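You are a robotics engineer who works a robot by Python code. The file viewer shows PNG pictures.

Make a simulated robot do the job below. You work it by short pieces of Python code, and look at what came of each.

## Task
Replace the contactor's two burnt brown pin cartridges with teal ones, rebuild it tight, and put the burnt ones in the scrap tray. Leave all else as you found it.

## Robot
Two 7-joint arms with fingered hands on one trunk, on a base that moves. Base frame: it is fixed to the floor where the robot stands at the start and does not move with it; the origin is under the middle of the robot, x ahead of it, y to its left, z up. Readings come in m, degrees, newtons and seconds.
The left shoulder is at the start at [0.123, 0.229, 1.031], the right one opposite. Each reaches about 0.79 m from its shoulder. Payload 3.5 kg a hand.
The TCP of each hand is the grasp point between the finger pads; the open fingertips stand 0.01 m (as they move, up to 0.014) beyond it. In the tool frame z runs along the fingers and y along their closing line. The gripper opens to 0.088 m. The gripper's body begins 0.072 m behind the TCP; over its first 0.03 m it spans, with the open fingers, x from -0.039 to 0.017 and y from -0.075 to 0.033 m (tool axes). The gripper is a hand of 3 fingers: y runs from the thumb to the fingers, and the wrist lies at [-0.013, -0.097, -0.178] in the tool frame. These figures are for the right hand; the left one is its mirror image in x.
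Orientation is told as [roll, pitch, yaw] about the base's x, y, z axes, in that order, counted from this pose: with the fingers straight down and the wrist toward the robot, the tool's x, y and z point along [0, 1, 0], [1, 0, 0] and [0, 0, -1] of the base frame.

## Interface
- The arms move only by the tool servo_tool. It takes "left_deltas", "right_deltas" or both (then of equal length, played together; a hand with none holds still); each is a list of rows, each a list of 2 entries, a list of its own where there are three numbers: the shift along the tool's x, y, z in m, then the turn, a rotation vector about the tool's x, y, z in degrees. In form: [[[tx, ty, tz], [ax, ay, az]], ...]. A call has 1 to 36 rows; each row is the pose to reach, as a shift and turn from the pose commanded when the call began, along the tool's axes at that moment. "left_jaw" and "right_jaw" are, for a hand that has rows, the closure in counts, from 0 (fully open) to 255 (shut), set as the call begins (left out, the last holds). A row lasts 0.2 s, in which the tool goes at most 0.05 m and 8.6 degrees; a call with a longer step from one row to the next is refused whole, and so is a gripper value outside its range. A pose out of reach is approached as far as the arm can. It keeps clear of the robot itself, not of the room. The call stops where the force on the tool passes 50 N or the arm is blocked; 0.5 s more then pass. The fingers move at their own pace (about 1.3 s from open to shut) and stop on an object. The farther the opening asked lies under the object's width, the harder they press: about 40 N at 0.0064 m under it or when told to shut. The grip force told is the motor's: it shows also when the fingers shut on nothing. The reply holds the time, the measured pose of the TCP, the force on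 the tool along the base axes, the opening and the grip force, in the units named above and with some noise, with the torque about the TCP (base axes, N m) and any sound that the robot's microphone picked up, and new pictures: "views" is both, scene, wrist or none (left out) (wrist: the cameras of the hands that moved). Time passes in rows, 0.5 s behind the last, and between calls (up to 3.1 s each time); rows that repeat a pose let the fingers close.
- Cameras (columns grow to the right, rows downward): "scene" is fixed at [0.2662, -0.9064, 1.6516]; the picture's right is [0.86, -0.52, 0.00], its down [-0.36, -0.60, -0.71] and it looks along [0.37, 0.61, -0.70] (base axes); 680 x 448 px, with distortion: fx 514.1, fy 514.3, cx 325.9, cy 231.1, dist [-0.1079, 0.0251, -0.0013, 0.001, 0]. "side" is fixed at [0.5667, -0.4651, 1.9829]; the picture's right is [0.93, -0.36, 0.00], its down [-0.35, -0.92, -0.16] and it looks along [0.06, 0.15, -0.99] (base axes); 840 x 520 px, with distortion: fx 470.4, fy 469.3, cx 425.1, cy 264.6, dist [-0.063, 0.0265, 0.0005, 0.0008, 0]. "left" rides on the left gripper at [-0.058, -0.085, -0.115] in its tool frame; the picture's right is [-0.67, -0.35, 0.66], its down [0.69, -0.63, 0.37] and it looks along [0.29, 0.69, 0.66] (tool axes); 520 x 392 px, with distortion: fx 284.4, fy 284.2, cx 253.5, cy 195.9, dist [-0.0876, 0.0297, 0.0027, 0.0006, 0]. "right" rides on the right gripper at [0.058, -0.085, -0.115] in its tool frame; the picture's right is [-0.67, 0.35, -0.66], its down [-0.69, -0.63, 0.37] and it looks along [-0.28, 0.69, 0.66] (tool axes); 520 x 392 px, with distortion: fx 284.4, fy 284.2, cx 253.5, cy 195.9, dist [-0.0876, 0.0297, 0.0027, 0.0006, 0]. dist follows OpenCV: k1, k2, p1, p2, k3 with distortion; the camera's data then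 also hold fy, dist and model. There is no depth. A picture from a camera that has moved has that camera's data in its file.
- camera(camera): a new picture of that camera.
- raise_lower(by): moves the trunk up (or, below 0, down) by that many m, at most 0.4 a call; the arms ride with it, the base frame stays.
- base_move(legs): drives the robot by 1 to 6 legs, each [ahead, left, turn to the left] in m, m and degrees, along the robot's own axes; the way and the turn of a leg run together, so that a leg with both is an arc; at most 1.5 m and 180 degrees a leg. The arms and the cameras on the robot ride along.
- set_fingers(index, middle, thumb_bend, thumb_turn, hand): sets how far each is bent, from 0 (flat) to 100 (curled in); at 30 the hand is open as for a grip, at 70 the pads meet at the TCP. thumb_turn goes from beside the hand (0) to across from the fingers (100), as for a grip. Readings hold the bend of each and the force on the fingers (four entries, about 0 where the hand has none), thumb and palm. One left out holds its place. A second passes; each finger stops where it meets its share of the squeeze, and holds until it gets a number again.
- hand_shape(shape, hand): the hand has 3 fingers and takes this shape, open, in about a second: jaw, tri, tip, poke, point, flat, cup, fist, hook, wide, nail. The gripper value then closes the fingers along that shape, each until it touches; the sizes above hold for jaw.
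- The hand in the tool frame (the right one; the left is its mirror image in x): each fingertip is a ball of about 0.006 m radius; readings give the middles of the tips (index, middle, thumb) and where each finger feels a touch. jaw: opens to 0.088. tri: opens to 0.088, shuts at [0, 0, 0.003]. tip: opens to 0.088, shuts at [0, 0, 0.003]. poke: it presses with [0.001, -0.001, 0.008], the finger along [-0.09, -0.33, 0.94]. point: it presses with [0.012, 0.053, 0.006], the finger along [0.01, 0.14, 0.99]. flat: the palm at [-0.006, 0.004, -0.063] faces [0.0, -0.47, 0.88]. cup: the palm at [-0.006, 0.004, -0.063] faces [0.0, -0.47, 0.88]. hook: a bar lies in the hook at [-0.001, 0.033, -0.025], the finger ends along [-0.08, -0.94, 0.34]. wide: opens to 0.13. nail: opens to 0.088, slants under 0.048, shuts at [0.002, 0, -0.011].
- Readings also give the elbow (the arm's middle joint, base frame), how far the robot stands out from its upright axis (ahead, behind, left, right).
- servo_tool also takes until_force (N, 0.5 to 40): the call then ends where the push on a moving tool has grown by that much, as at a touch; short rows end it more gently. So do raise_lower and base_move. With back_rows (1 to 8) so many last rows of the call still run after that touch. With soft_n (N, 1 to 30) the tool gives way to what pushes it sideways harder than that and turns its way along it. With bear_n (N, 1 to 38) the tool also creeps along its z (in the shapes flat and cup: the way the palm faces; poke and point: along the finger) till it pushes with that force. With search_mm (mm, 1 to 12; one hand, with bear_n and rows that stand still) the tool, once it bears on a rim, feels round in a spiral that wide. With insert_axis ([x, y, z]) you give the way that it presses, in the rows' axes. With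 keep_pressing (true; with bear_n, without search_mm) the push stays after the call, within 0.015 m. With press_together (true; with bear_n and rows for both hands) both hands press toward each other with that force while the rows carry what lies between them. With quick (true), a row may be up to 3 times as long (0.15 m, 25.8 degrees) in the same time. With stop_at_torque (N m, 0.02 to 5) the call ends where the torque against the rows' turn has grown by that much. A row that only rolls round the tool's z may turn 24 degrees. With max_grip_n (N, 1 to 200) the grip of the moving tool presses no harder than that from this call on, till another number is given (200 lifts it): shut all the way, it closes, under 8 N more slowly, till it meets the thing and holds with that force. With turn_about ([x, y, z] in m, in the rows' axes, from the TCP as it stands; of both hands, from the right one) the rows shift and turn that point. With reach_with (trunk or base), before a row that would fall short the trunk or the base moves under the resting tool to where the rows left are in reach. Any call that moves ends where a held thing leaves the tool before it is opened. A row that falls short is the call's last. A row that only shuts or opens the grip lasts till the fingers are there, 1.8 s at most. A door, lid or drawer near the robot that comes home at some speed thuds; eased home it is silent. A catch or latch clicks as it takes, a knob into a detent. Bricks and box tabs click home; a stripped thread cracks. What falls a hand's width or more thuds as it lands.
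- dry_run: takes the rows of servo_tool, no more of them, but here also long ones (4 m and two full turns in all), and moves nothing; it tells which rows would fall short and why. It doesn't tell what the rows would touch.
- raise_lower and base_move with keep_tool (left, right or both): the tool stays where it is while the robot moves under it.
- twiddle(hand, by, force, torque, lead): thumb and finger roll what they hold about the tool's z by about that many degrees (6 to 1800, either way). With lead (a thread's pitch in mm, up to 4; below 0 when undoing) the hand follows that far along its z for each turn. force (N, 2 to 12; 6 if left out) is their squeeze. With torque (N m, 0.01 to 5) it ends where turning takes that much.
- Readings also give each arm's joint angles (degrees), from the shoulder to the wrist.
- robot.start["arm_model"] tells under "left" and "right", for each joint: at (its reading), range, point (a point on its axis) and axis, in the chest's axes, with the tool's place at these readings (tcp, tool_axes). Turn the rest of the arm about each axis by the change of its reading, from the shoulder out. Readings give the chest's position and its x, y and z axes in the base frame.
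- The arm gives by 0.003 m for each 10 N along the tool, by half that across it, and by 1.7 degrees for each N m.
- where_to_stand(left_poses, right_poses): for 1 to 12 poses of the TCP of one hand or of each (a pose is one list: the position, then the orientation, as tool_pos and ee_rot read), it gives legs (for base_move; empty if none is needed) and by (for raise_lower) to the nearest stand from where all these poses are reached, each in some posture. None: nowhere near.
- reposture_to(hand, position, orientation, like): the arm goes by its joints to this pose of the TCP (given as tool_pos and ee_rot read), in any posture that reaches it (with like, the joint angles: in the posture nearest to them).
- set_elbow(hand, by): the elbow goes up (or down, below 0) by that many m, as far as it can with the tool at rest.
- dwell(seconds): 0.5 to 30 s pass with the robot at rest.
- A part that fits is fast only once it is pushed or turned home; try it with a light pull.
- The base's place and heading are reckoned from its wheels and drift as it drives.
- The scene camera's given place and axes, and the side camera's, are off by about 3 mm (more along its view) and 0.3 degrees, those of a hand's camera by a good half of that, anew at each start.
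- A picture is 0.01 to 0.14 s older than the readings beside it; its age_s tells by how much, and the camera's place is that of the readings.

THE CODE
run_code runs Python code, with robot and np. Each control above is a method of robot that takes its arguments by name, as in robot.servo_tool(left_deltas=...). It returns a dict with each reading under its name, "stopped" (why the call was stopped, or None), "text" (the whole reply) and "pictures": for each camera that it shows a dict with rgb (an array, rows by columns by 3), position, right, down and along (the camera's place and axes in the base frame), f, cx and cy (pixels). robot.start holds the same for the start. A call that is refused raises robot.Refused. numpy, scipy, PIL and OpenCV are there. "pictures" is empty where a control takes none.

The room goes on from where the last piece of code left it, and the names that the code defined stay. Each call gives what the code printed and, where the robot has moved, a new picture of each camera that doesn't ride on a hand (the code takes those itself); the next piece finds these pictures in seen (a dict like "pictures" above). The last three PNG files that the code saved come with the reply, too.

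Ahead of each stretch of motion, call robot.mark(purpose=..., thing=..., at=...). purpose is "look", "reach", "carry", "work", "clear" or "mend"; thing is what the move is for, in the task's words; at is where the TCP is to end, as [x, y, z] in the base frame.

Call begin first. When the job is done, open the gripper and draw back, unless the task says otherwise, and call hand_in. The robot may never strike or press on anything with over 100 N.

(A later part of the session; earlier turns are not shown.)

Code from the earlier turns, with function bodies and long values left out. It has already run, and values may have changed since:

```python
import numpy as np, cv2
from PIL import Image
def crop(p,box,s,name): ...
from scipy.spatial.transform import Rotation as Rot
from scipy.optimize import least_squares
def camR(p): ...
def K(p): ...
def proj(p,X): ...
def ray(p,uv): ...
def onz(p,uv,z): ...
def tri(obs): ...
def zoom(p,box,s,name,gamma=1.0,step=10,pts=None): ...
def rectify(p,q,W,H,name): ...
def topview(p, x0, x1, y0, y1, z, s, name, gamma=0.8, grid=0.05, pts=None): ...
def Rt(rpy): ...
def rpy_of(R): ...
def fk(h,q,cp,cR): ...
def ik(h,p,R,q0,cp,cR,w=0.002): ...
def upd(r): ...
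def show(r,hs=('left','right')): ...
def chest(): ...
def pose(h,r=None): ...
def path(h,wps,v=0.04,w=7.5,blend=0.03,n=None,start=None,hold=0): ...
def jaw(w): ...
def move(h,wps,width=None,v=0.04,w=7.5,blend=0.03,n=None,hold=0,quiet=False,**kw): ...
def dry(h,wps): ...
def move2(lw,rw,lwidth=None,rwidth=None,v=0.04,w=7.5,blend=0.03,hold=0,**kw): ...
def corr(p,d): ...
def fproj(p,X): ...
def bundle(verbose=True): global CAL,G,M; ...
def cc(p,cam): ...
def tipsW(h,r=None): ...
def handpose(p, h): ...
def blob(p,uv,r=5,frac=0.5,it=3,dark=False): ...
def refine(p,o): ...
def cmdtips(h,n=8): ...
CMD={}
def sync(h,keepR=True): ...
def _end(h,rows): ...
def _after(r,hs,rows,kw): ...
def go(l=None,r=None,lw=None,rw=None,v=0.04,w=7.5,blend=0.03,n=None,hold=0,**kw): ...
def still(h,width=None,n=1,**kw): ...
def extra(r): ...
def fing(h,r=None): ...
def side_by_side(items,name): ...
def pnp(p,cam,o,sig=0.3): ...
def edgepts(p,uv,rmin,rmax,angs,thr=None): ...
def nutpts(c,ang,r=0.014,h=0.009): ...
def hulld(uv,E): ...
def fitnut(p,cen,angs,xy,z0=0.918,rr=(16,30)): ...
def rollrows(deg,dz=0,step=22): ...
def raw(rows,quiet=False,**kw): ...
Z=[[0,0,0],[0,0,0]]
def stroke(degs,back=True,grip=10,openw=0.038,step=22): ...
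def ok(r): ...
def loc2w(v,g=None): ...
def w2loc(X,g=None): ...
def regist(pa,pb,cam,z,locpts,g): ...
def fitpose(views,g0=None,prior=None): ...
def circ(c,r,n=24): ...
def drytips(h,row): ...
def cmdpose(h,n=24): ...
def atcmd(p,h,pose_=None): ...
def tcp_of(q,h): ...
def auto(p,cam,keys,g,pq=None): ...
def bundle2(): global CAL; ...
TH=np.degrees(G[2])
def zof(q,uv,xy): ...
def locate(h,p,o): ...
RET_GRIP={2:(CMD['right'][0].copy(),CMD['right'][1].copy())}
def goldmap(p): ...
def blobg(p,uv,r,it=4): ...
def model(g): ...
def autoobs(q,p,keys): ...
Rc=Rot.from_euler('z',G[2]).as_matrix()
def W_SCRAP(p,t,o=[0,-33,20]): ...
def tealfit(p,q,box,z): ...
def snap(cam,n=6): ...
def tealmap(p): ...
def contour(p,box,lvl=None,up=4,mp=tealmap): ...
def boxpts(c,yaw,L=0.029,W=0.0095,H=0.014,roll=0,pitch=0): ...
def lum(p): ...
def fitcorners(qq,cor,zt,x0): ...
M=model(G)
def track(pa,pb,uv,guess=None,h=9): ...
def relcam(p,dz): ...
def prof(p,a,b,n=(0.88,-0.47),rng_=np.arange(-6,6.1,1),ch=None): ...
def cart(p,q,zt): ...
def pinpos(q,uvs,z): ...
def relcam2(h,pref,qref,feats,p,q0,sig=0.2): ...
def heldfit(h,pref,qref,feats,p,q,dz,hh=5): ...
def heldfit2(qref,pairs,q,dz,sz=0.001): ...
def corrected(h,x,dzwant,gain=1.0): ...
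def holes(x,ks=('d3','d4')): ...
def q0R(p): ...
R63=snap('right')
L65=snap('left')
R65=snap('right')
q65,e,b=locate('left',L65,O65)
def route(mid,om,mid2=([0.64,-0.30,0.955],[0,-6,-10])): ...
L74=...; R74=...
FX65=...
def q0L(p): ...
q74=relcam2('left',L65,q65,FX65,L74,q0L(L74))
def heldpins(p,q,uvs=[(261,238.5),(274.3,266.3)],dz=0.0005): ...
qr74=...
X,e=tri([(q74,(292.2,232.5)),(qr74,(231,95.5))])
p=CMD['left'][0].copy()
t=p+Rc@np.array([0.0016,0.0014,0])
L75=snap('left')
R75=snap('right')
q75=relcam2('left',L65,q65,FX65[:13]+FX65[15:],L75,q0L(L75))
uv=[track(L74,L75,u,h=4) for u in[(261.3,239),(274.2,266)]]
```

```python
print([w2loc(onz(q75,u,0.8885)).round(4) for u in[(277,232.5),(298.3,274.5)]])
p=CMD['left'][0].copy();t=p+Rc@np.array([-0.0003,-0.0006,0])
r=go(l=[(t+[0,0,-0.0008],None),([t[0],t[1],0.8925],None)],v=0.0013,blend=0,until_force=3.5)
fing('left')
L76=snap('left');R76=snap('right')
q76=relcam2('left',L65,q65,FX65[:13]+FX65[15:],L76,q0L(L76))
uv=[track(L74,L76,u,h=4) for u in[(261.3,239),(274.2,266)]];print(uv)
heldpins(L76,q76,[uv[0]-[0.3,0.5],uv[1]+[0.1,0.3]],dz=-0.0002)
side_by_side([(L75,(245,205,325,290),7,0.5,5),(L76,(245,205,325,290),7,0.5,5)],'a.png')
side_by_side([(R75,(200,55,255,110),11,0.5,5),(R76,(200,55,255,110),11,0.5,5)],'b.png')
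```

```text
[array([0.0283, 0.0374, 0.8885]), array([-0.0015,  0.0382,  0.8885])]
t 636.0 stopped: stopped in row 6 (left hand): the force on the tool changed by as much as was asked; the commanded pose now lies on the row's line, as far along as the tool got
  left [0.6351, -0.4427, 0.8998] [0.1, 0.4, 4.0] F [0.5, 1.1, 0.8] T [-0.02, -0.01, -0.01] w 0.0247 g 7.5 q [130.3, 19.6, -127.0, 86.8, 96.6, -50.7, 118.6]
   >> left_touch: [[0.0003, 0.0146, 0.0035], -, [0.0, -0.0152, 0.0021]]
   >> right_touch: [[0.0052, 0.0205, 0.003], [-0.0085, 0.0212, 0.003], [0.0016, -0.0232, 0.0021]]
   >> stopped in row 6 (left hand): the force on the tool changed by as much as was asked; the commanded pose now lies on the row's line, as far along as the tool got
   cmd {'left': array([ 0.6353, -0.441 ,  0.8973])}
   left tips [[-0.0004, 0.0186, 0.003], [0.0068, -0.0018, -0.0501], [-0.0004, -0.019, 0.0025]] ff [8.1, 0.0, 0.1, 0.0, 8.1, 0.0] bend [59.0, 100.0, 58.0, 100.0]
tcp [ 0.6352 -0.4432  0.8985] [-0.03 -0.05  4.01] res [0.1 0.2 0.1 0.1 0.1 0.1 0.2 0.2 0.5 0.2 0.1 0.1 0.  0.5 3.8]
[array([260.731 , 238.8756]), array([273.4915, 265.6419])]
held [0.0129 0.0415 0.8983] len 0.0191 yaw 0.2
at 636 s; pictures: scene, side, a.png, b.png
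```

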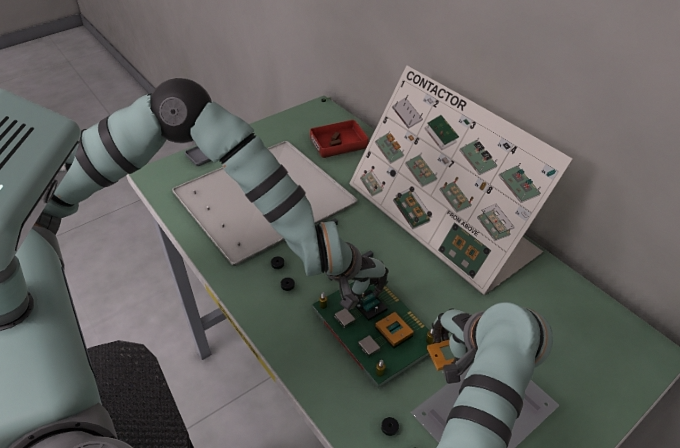

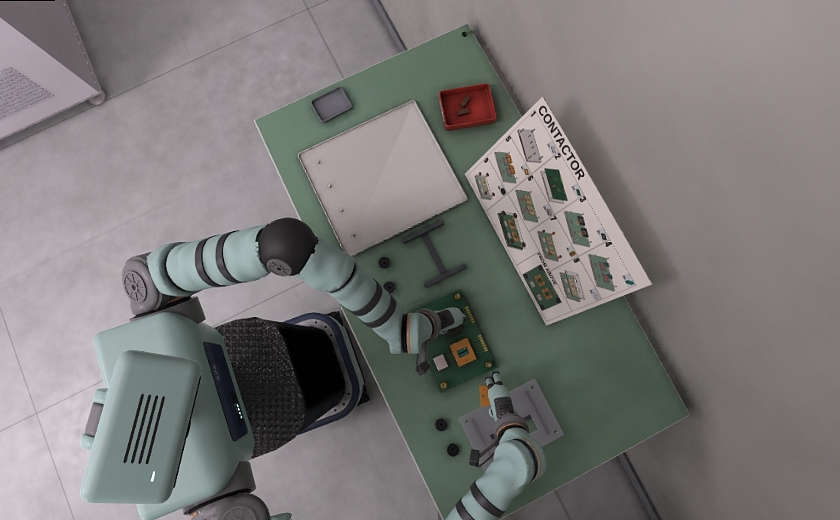

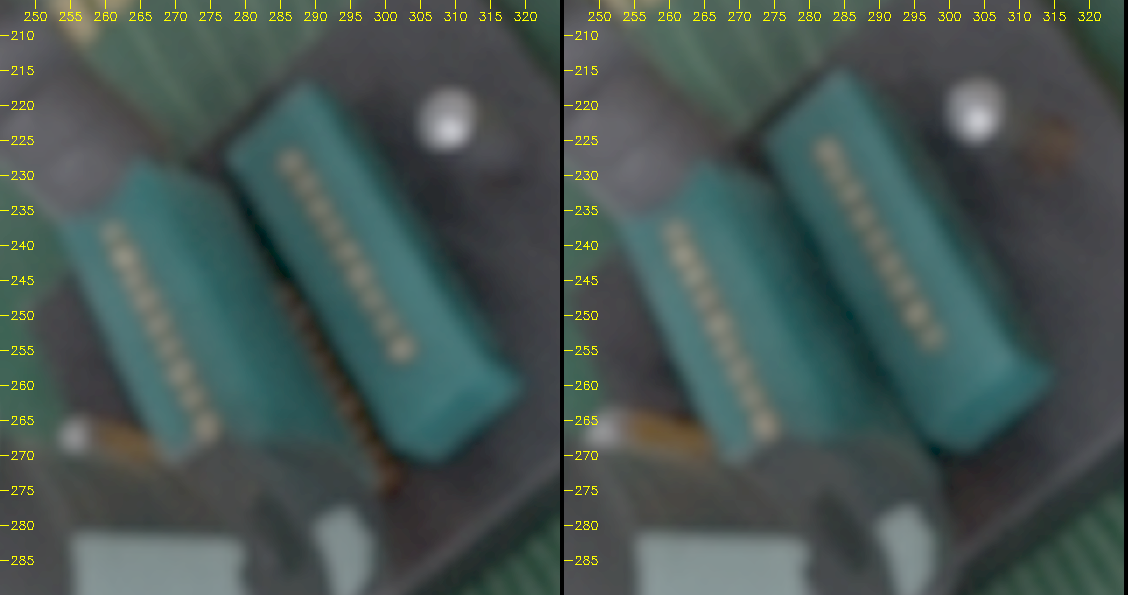

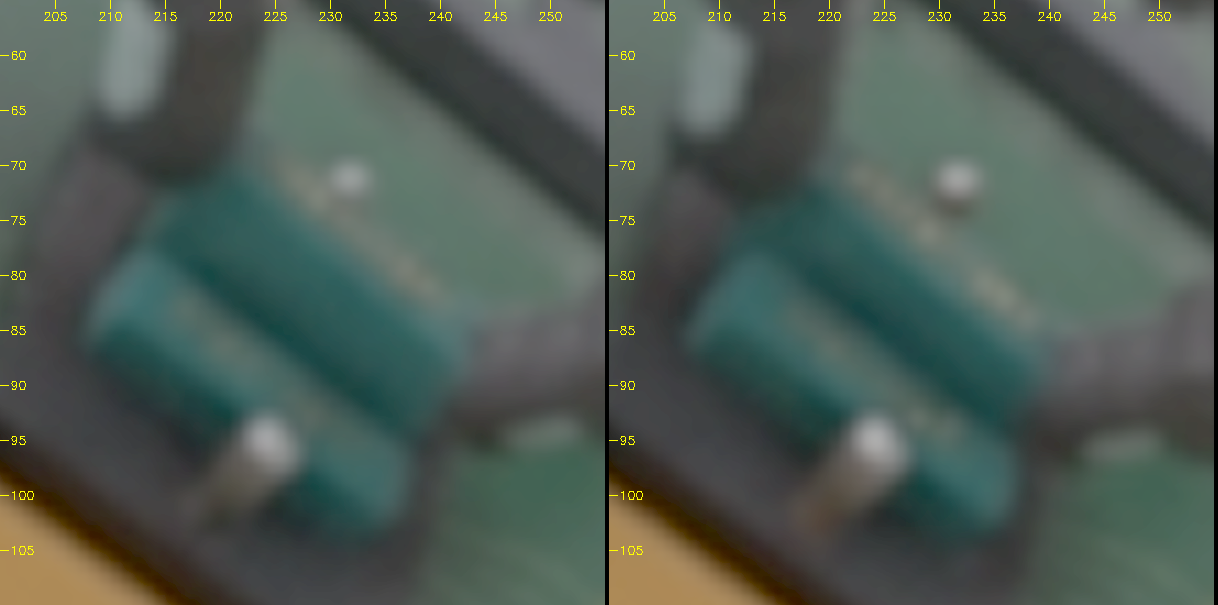

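```python
p=CMD['left'][0].copy();t=p+Rc@np.array([0.0002,0.0007,0])
robot.mark(purpose='work',thing='teal cartridge',at=[t[0],t[1],0.8945])
r=go(l=[(t,None)],n=4,blend=0,hold=4,bear_n=2)
fing('left')
def look1(name):
    L=snap('left');R=snap('right');globals()['L'+name]=L;globals()['R'+name]=R
    q=relcam2('left',L65,q65,FX65[:13],L,q0L(L));globals()['q'+name]=q
    uv=[track(L74,L,u,h=4) for u in[(261.3,239),(274.2,266)]];print(np.round(uv,2).tolist())
    heldpins(L,q,[uv[0]-[0.3,0.5],uv[1]+[0.1,0.3]],dz=-0.0002)
    side_by_side([(L,(245,205,325,290),7,0.5,5),(R,(200,55,255,110),11,0.5,5)],'a.png')
look1('77')
```

```text
t 637.8 stopped: None
  left [0.6349, -0.443, 0.8953] [0.2, 0.3, 4.0] F [-0.3, 0.7, 4.0] T [-0.01, -0.08, -0.01] w 0.0247 g 8.0 q [129.9, 19.4, -127.2, 86.6, 95.9, -50.5, 119.0]
   >> left_mean force: [0.42, -0.19, 1.14]
   >> left_touch: [[-0.0013, 0.0159, 0.005], -, [-0.0008, -0.0147, 0.0016]]
   >> right_mean force: [0.27, -0.23, -0.11]
   >> right_touch: [[0.0052, 0.0201, 0.0029], [-0.0088, 0.0209, 0.0026], [-0.0008, -0.023, 0.0018]]
   cmd {'left': array([ 0.6357, -0.4403,  0.894 ])}
   left tips [[-0.0002, 0.017, 0.0026], [0.0068, -0.0018, -0.0501], [-0.0004, -0.019, 0.0025]] ff [11.6, 0.1, 0.0, 0.1, 8.3, 0.0] bend [59.0, 100.0, 58.0, 100.0]
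tcp [ 0.636  -0.4427  0.8955] [-0.02 -0.21  4.01] res [0.  0.1 0.  0.  0.1 0.1 0.1 0.1 0.2 0.1 0.2 0.2 0.1]
[[260.95, 239.11], [273.86, 265.63]]
held [0.0135 0.042  0.8953] len 0.0191 yaw 0.7
at 638 s; pictures: scene, side, a.png
```

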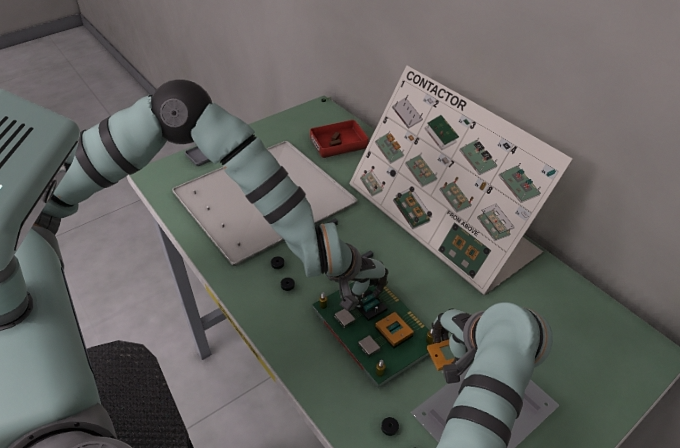

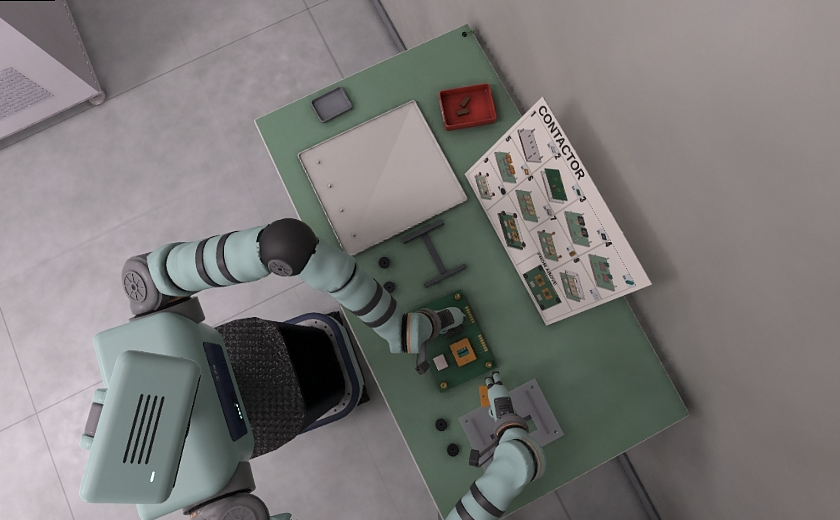

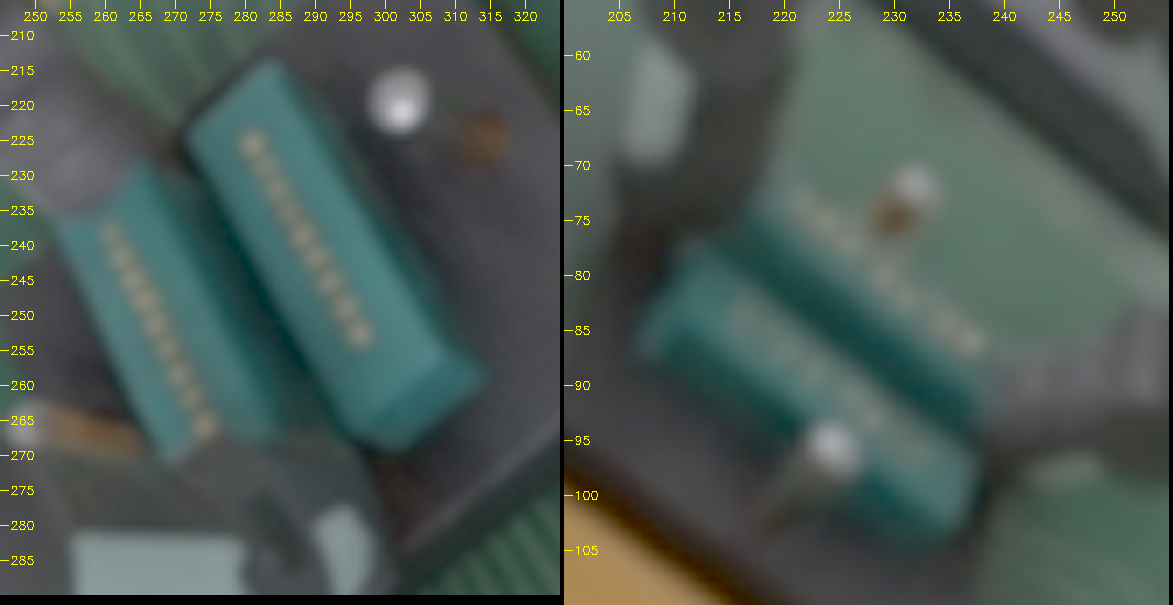

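```python
p=CMD['left'][0].copy()
robot.mark(purpose='clear',thing='teal cartridge',at=[p[0],p[1],0.907])
u=lambda z:[[0,0,-z],[0,0,0]]
r=raw({'left':[u(0.001),u(0.001),u(0.001),u(0.005),u(0.011),u(0.0135)]},left_jaw=jaw(0.037))
L78=snap('left');R78=snap('right')
q78=relcam2('left',L65,q65,FX65[:13],L78,q0L(L78))
side_by_side([(L65,(245,200,330,285),7,0.55,5),(L78,(250,205,335,290),7,0.55,5)],'a.png')
side_by_side([(R65,(200,55,255,110),11,0.5,5),(R78,(200,55,255,110),11,0.5,5)],'b.png')
```

```text
t 639.7 stopped: None
  left [0.635, -0.4417, 0.9086] [0.1, 0.4, 3.9] F [-0.5, 0.2, 0.0] T [0.0, -0.04, 0.01] w 0.0364 g 0.0 q [131.1, 20.6, -126.5, 87.2, 97.7, -51.3, 117.4]
   >> right_touch: [[0.0053, 0.0206, 0.0026], [-0.0091, 0.0208, 0.0024], [0.0002, -0.0231, 0.0017]]
tcp [ 0.6359 -0.4422  0.9083] [ 0.05 -0.18  4.  ] res [0.  0.1 0.1 0.1 0.1 0.1 0.1 0.2 0.3 0.3 0.2 0.2 0.1]
at 640 s; pictures: scene, side, a.png, b.png
```

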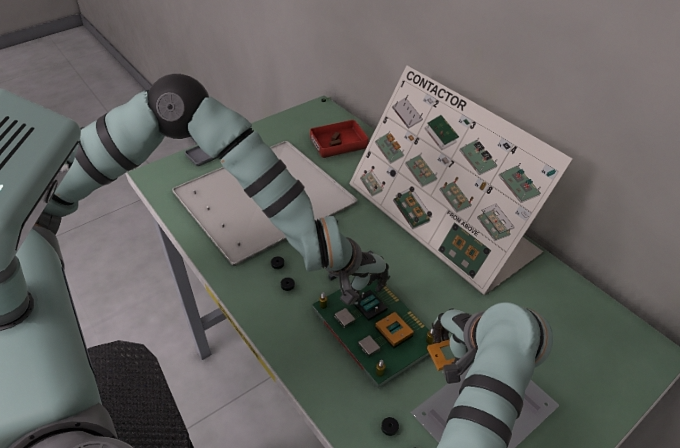

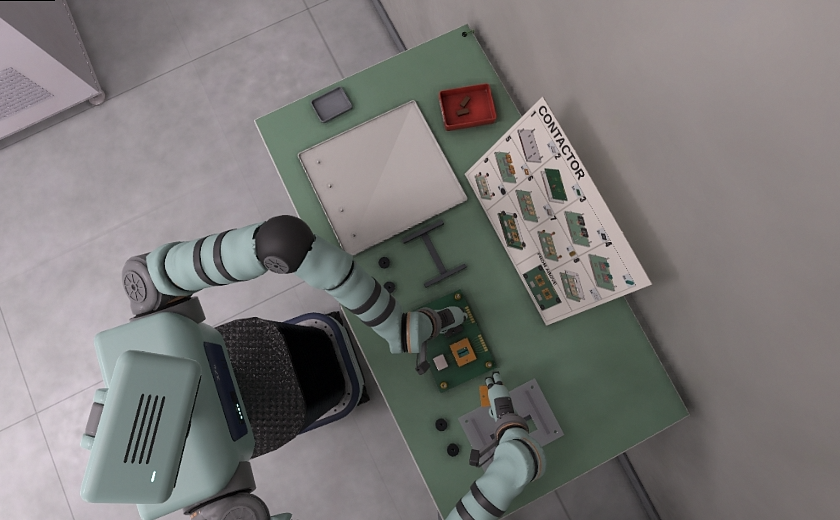

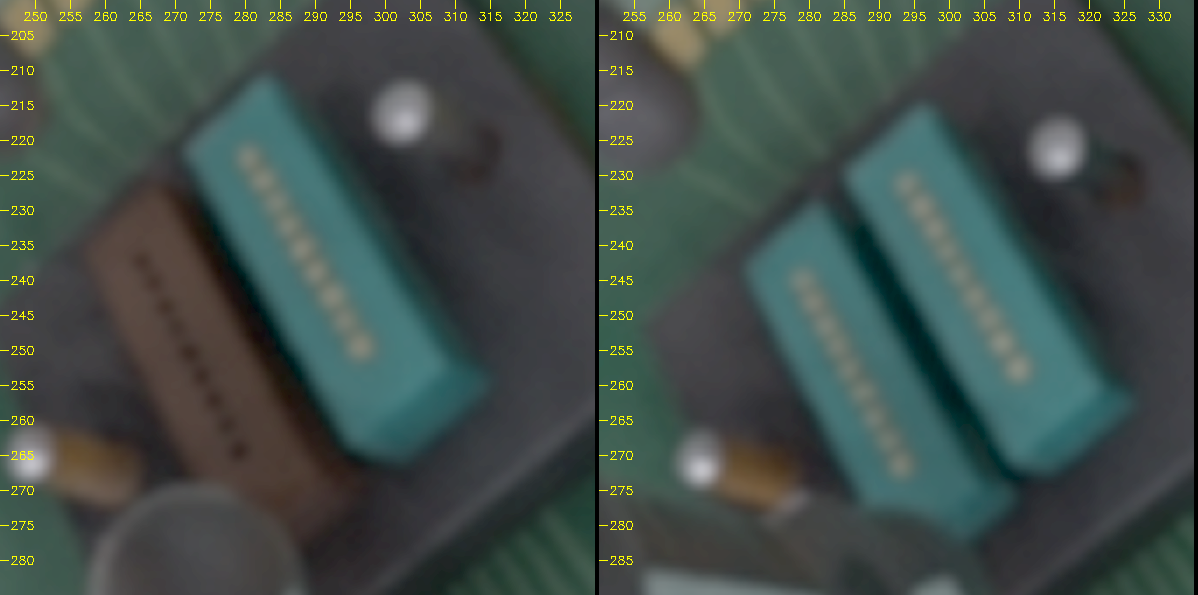

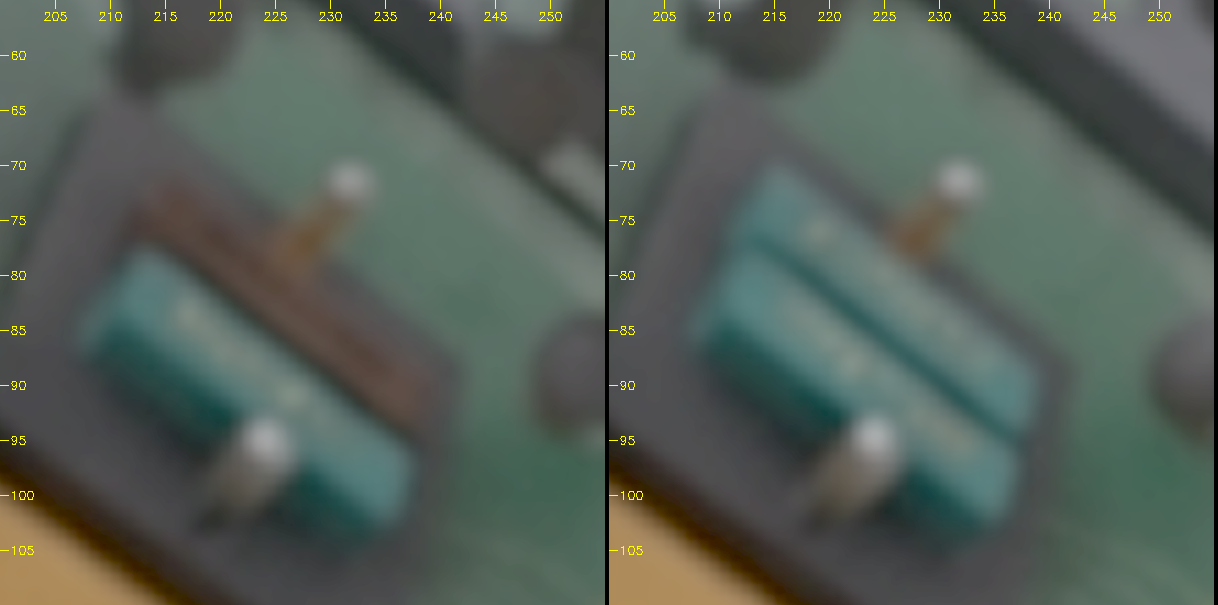

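```python
print(pinpos(q78,[(279,244.8),(293.2,271.5)],0.892),pinpos(q78,[(294,231.5),(309.8,257.7)],0.892))
p=CMD['left'][0].copy()
robot.mark(purpose='work',thing='teal cartridge',at=[p[0],p[1],0.900])
r=go(l=[(p+[0,0,-0.002],None)],n=2,lw=0.009)
r=still('left',None,5,bear_n=12);fing('left');print(CMD['left'][0])
```

```text
[array([0.023 , 0.0416]), array([0.0035, 0.0414])] [array([0.023 , 0.0292]), array([0.0035, 0.029 ])]
t 641.4 stopped: None
  left [0.6369, -0.4416, 0.9049] [0.1, 0.4, 3.9] F [-1.0, 0.5, -0.1] T [-0.02, -0.05, 0.0] w 0.0088 g 0.1 q [130.8, 20.6, -126.6, 87.2, 97.2, -51.1, 117.7]
   >> right_touch: [[0.0052, 0.0212, 0.0024], [-0.0098, 0.0207, 0.0038], [-0.0022, -0.0233, 0.0037]]
   cmd {'left': array([ 0.6357, -0.4403,  0.9055])}
t 642.9 stopped: None
  left [0.6362, -0.4412, 0.8996] [0.0, 0.1, 4.0] F [1.1, -0.4, 12.6] T [-0.03, -0.1, 0.0] w 0.0075 g 5.6 q [130.0, 20.2, -126.8, 86.7, 96.0, -50.8, 118.4]
   >> left_mean force: [-0.1, -0.02, 8.81]
   >> left_touch: [[-0.003, 0.0113, 0.0103], -, [-0.0028, -0.0147, 0.01]]
   >> right_mean force: [-0.06, 0.04, -0.24]
   >> right_touch: [[0.005, 0.0212, 0.0033], [-0.0094, 0.0212, 0.0038], [0.0008, -0.0232, 0.0028]]
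   left tips [[-0.0009, 0.0091, 0.0032], [0.0081, -0.002, -0.0404], [0.0001, -0.0115, 0.0019]] ff [11.4, 0.0, 0.1, 0.1, 1.5, 0.0] bend [66.0, 93.0, 65.0, 100.0]
[ 0.6355 -0.4407  0.8945]
at 643 s; pictures: scene, side
```

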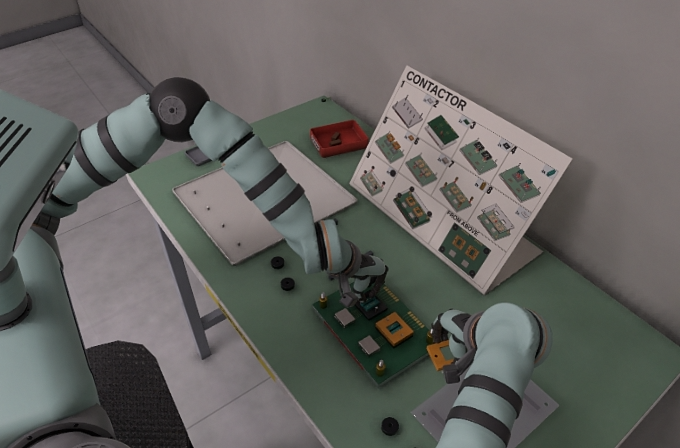

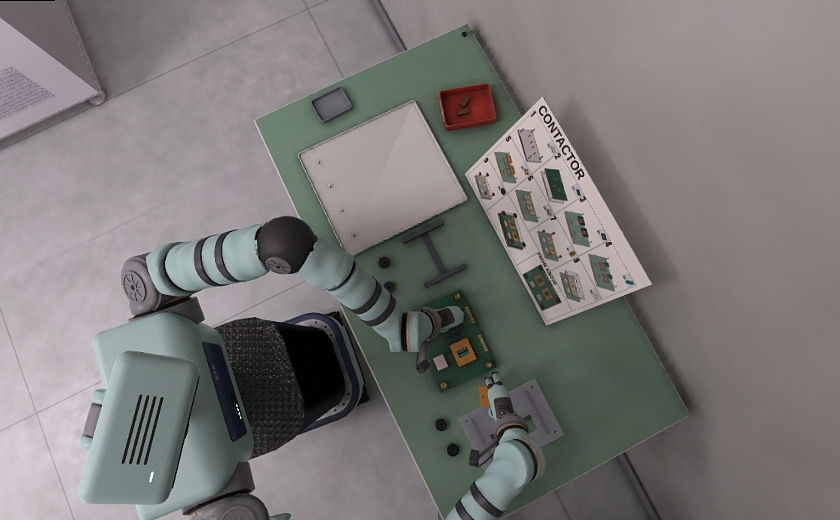

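```python
p=CMD['left'][0].copy();pr=CMD['right'][0].copy();g1=RET_GRIP[1][0]
LW2=np.array([0.575,-0.235,0.94])
wl=[(p+[0,0,0.048],None),([0.60,-0.28,0.945],[0,0,-35]),(LW2,[0,0,-55])]
wr=[(pr+[-0.003,0.01,0.0],[0,0,68]),([g1[0]+0.006,g1[1]-0.06,0.937],[0,0,TH+14]),([g1[0],g1[1],0.927],[0,0,TH]),([g1[0],g1[1],0.9065],None)]
n=16
rl=path('left',wl,0.035,7,0.02,11,start=CMD['left'],hold=n-11);rr=[Z]*2+path('right',wr,0.035,7,0.02,n-2,start=CMD['right'])
txt=robot.dry_run(left_deltas=rl,right_deltas=rr)['text'];print(txt)
if 'every row is in reach' in txt:
    robot.mark(purpose='carry',thing='left retainer',at=[g1[0],g1[1],0.9065])
    r=raw({'left':rl,'right':rr},left_jaw=jaw(0.05))
    R79=snap('right');L79=snap('left');fing('right')
    side_by_side([(R63,(168,183,272,285),6,0.6,5),(R79,(168,183,272,285),6,0.6,5)],'a.png')
    zoom(R63,(0,90,420,392),2,'b.png',0.7,20,pts=fproj(cc(atcmd(R63,'right',RET_GRIP[1]),'right'),np.array([M[k] for k in M])))
    Image.fromarray(np.hstack([L79['rgb'],R79['rgb']])).save('c.png')
```

```text
every row is in reach
left fingertips at the last pose, as now bent (base frame): [[0.58, -0.243, 0.937], [0.58, -0.228, 0.98], [0.568, -0.225, 0.938]]
right fingertips at the last pose, as now bent (base frame): [[0.659, -0.44, 0.903], [0.659, -0.454, 0.903], [0.608, -0.447, 0.903]]
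t 647.2 stopped: None
  left [0.5746, -0.2359, 0.9393] [-0.2, 0.0, -54.9] F [-0.1, 0.1, -0.3] T [-0.01, 0.0, 0.0] w 0.0503 g 0.1 q [114.9, 76.8, -112.8, 111.3, 119.8, -32.7, -1.7]
  right [0.6362, -0.4469, 0.9063] [-0.2, -0.3, 3.1] F [-0.2, -0.5, -0.6] T [0.03, 0.04, 0.02] w 0.0343 g 19.5 q [90.3, 39.7, -74.8, 97.1, 76.9, -91.0, 105.2]
   >> right_touch: [[0.0057, 0.0208, 0.0029], [-0.0092, 0.0211, 0.0031], [0.0, -0.0231, 0.0031]]
   right tips [[0.0047, 0.0243, 0.0029], [-0.0092, 0.0238, 0.0027], [0.0002, -0.0263, 0.0033]] ff [12.5, 7.0, 0.0, 0.0, 19.6, 0.1] bend [54.0, 53.0, 55.0, 100.0]
at 647 s; pictures: scene, side, a.png, b.png, c.png
```

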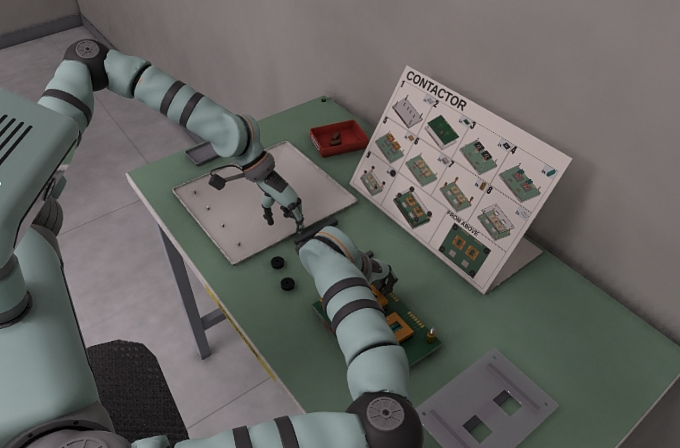

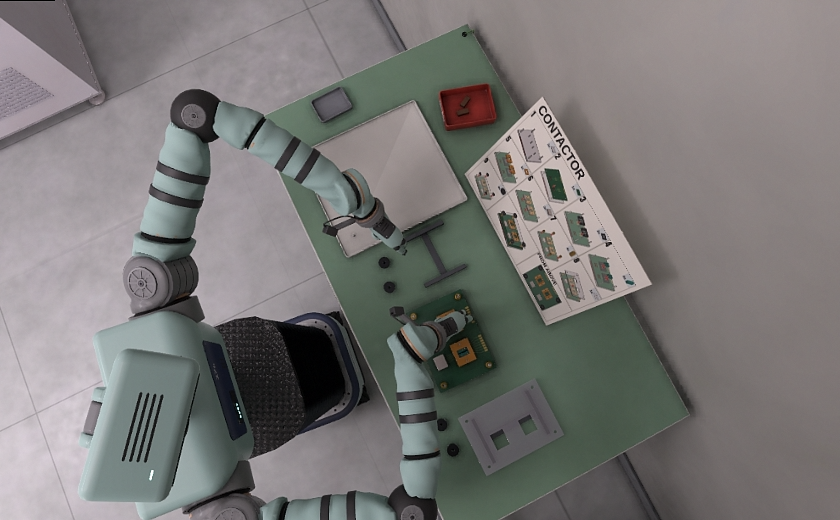

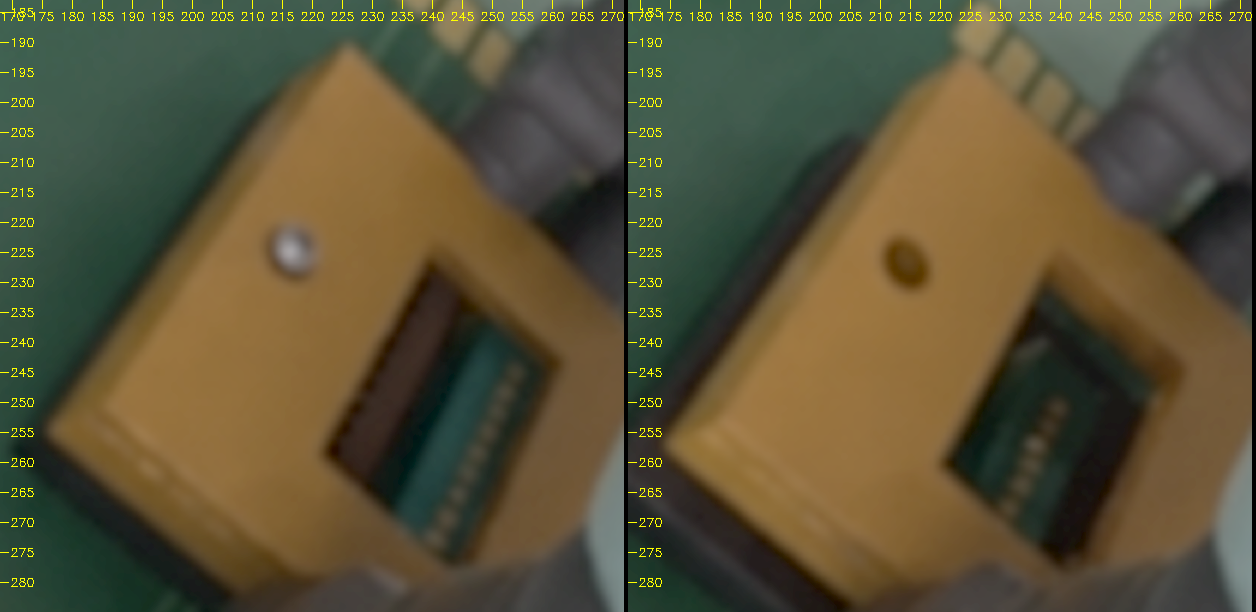

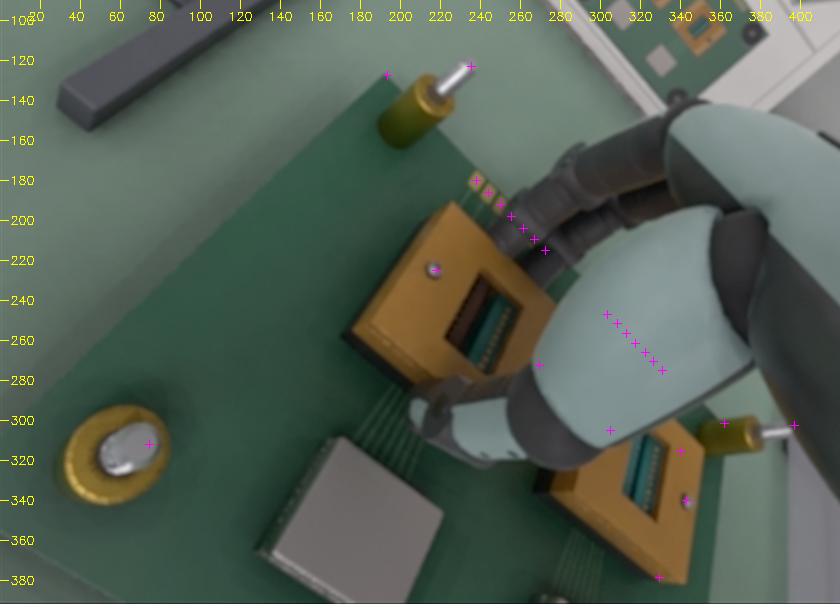

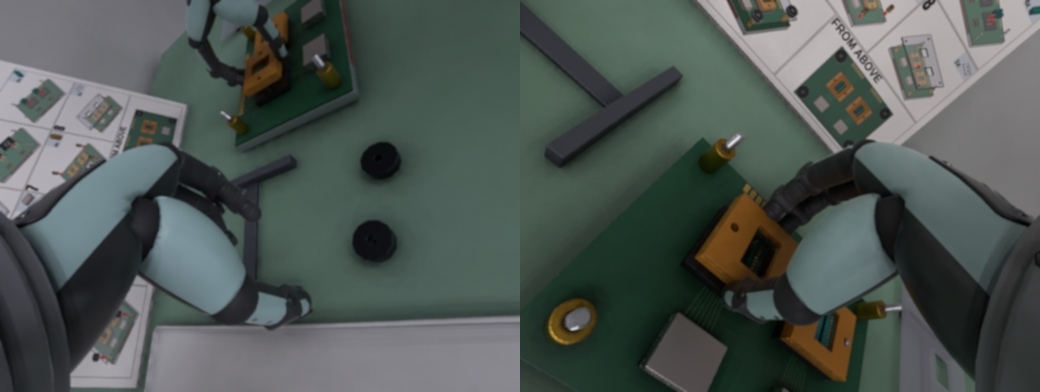

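```python
q63=pnp(atcmd(R63,'right',RET_GRIP[1]),'right',{'B':(233.5,123),'A':(70.5,310.5),'d1':(216.8,224.8),'d4':(342.7,340),'p1':(237.7,180),'C':(396,304),'brdB':(193.5,127)})
FX63=[((193.5,127.5),0.8765),((233,123.5),0.915),((70.5,310.5),0.9154),((170,308),0.889),((221.5,346.5),0.889),((342.7,340),0.8954),((342,381),0.895),((327.5,349.5),0.895),((138,367),0.889),((44.5,155),0.8625)]
q79=relcam2('right',R63,q63,FX63,R79,corr(cc(atcmd(R79,'right'),'right'),np.array([0.0009,0.0009,0.0011,0.001,-0.0023,0.0041])));print(tcp_of(q63,'right')[0])
zoom(L79,(200,0,370,160),6,'a.png',0.6,10,pts=fproj(q0L(L79),np.array([M[k] for k in M])))
side_by_side([(R63,(168,183,232,265),10,0.6,5),(R79,(168,183,232,265),10,0.6,5)],'b.png')
side_by_side([(R63,(212,212,272,285),10,0.6,5),(R79,(212,212,272,285),10,0.6,5)],'c.png')
```

```text
pnp [ 0.0011  0.0004  0.0002  0.0025 -0.0031 -0.003 ] 0.94
tcp [ 0.6356 -0.4469  0.9064] [-0.07 -0.17  3.23] res [0.2 0.  0.3 0.2 0.1 0.4 0.3 0.1 0.5 0.5]
[ 0.6353 -0.447   0.8939]
at 647 s; pictures: a.png, b.png, c.png
```

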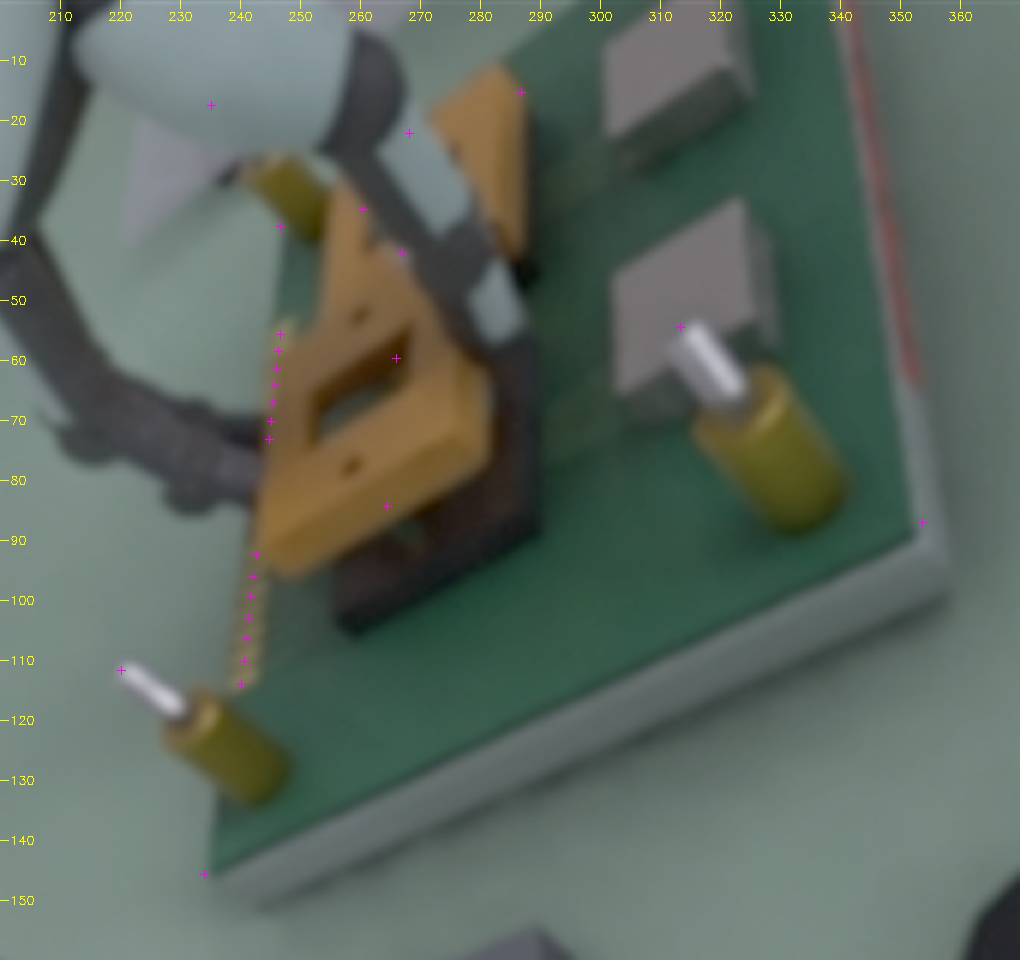

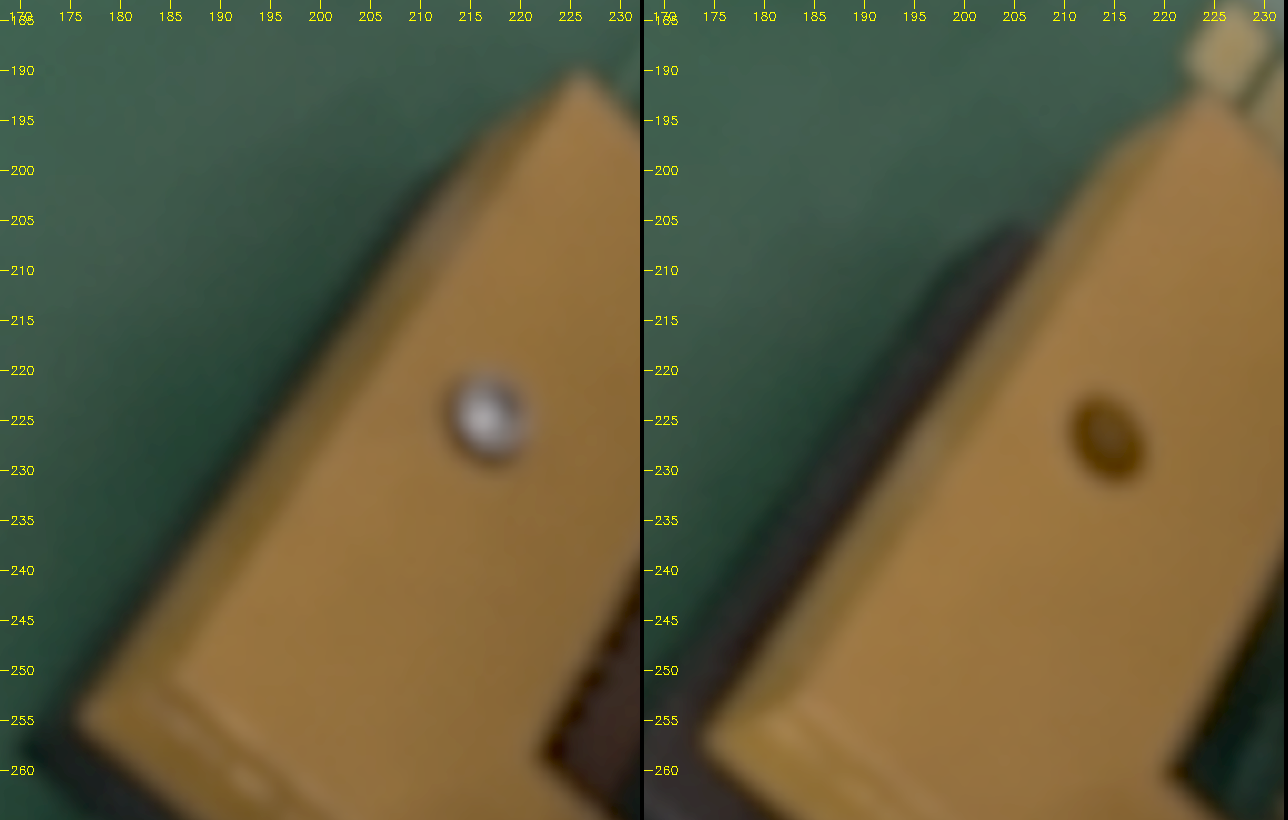

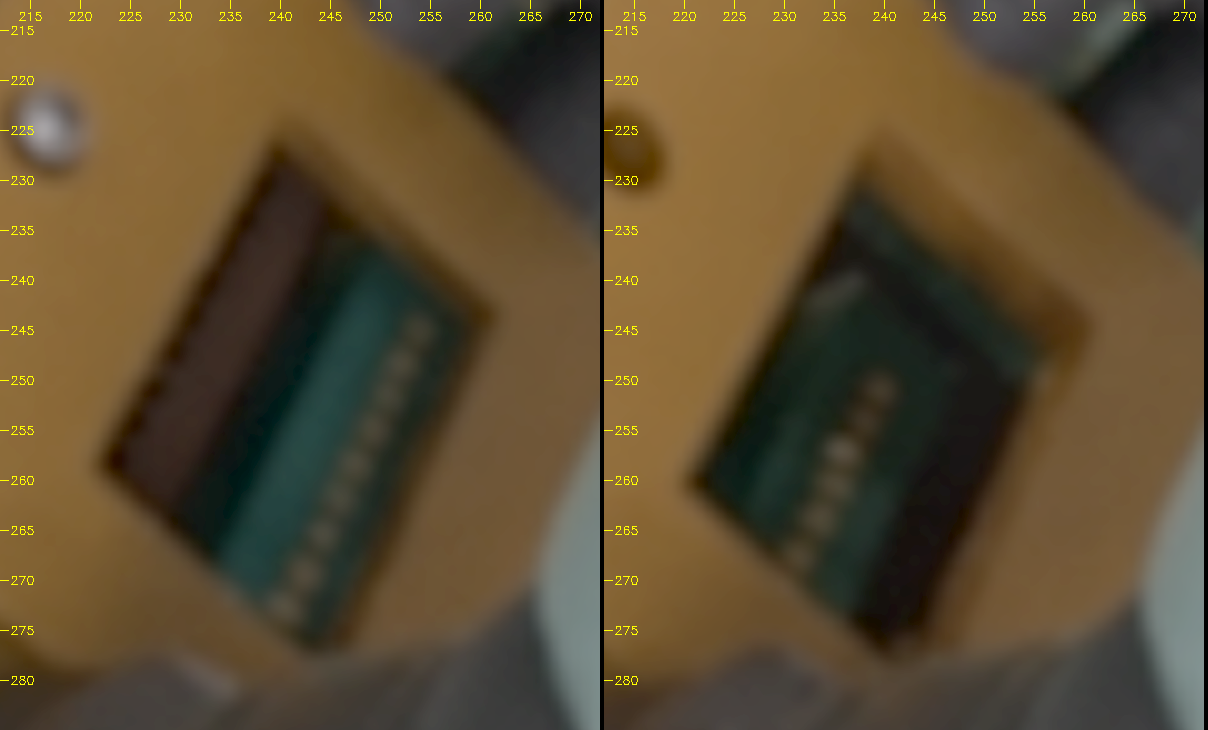

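```python
M['sh1']=onz(q63,(170,308),0.889);M['sh2']=onz(q63,(221.5,346.5),0.889);M['sh3']=onz(q63,(138,367),0.889)
print([w2loc(M[k]).round(4) for k in('sh1','sh2','sh3')])
ql79=pnp(atcmd(L79,'left'),'left',{'A':(315,55.3),'B':(220.8,111.3),'brdB':(234.7,146),'p1':(240.7,113),'sh1':(302.5,65.5),'sh2':(302,45)})
CEN=np.r_[(M['d1'][:2]+M['d2'][:2])/2,0.8853]
prs1=[((216.8,224.8),(214.3,226.8),0.895),((221.7,258.8),(220,260.3),0.895),((261.8,243),(261.2,244.5),0.895),((240.3,222.3),(239,224.5),0.895),((226.2,189.5),(224.2,191.8),0.895),((185.5,250.8),(183.5,252.8),0.895),((175.2,254.7),(173.6,257),0.8855)]
def heldfit3(qref,pairs,q,ql,lobs,dz,sz=0.002):
    X=np.array([onz(qref,a,z) for a,b,z in pairs]);U=np.array([b for a,b,z in pairs],float);c=CEN
    XL=np.array([a for a,b in lobs]);UL=np.array([b for a,b in lobs])
    def mod(x,X): return c+x[:3]+Rot.from_rotvec(x[3:]).apply(X-c)
    s=least_squares(lambda x:np.r_[((fproj(q,mod(x,X))-U)/0.35).ravel(),((fproj(ql,mod(x,XL))-UL)/0.5).ravel(),(x[2]-dz)/sz,x[3:5]/0.08],np.r_[0,0,dz,0,0,0],x_scale=1e-3)
    sd=np.sqrt(np.diag(np.linalg.inv(s.jac.T@s.jac)))
    print('held: d',s.x[:3].round(4),'rot',np.degrees(s.x[3:]).round(2),'sd',sd[:3].round(4),np.degrees(sd[3:]).round(2),'res',np.abs(fproj(q,mod(s.x,X))-U).max(1).round(1),(fproj(ql,mod(s.x,XL))-UL).round(1).tolist());return s.x
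x=heldfit2(q63,prs1,q79,0.0125,0.0015);holes(x,('d1','d2'))
h1=onz(q63,(216.8,224.8),0.895);h2=h1+M['d2']-M['d1']
x=heldfit3(q63,prs1,q79,ql79,[(h1,(258.5,77.7)),(h2,(260,52.5))],0.0125);holes(x,('d1','d2'))
```

```text
[array([-0.0306,  0.0518,  0.889 ]), array([-0.0305,  0.0205,  0.889 ]), array([-0.0549,  0.0504,  0.889 ])]
pnp [-0.001  -0.0001 -0.0013 -0.001   0.0021 -0.0011] 1.2
held: d [-0.0003 -0.0005  0.0118] rot [-2.47 -0.   -0.48] sd [0.0005 0.0003 0.0006] [0.6  0.62 0.23] res [0.5 0.2 0.1 0.3 0.1 0.3 0.1]
d1 hole bottom offset [-0.0001 -0.0005  0.0109]
d2 hole bottom offset [-0.0005 -0.0005  0.0126]
held: d [-0.0005 -0.0004  0.0119] rot [-2.13  0.08 -0.44] sd [0.0004 0.0002 0.0004] [0.53 0.51 0.22] res [0.6 0.2 0.2 0.3 0.  0.2 0.1] [[-0.1, 0.4], [-0.4, -0.2]]
d1 hole bottom offset [-0.0003 -0.0004  0.0111]
d2 hole bottom offset [-0.0006 -0.0004  0.0126]
at 647 s; pictures: none, as the robot has not moved
```

```python
x2=x.copy();x2[:2]*=0.5
t,Rr=corrected('right',x2,0.0116);t[:2]+=0;print(t-CMD['right'][0],rpy_of(Rr))
robot.mark(purpose='carry',thing='left retainer',at=[t[0],t[1],0.8935])
r=go(r=[(t,Rr),(t+[0,0,-0.013],None)],v=0.0018,w=1.2,blend=0,until_force=2.5)
R80=snap('right');L80=snap('left');fing('right')
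def q0R(p): return corr(cc(atcmd(p,'right'),'right'),np.array([0.0009,0.0009,0.0011,0.001,-0.0023,0.0041]))
q80=relcam2('right',R63,q63,FX63,R80,q0R(R80))
side_by_side([(R63,(168,183,272,285),6,0.6,5),(R80,(168,183,272,285),6,0.6,5)],'a.png')
zoom(L80,(225,30,305,115),9,'b.png',0.6,5)
```

```text
[ 0.0002 -0.0002 -0.0002] [ 2.1219 -0.2015  3.499 ]
t 648.8 stopped: stopped in row 6 (right hand): the force on the tool changed by as much as was asked; the commanded pose now lies on the row's line, as far along as the tool got
  right [0.6371, -0.4462, 0.9037] [1.7, -0.4, 3.6] F [0.7, 0.1, 0.1] T [-0.03, 0.01, 0.0] w 0.0345 g 20.0 q [89.1, 40.5, -74.0, 97.7, 75.6, -88.7, 104.3]
   >> right_touch: [[0.0056, 0.021, 0.0031], [-0.0096, 0.021, 0.0027], [-0.0001, -0.0226, 0.0029]]
   >> stopped in row 6 (right hand): the force on the tool changed by as much as was asked; the commanded pose now lies on the row's line, as far along as the tool got
   cmd {'right': array([ 0.635 , -0.4467,  0.904 ])}
   right tips [[0.0047, 0.0243, 0.0029], [-0.009, 0.0257, 0.003], [0.0002, -0.0263, 0.0033]] ff [12.7, 7.2, 0.1, 0.0, 19.4, 0.0] bend [54.0, 53.0, 55.0, 100.0]
tcp [ 0.6354 -0.4463  0.9049] [ 1.86 -0.32  3.74] res [0.1 0.2 0.5 0.3 0.2 0.1 0.2 0.1 0.2 0.4]
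at 649 s; pictures: scene, side, a.png, b.png
```

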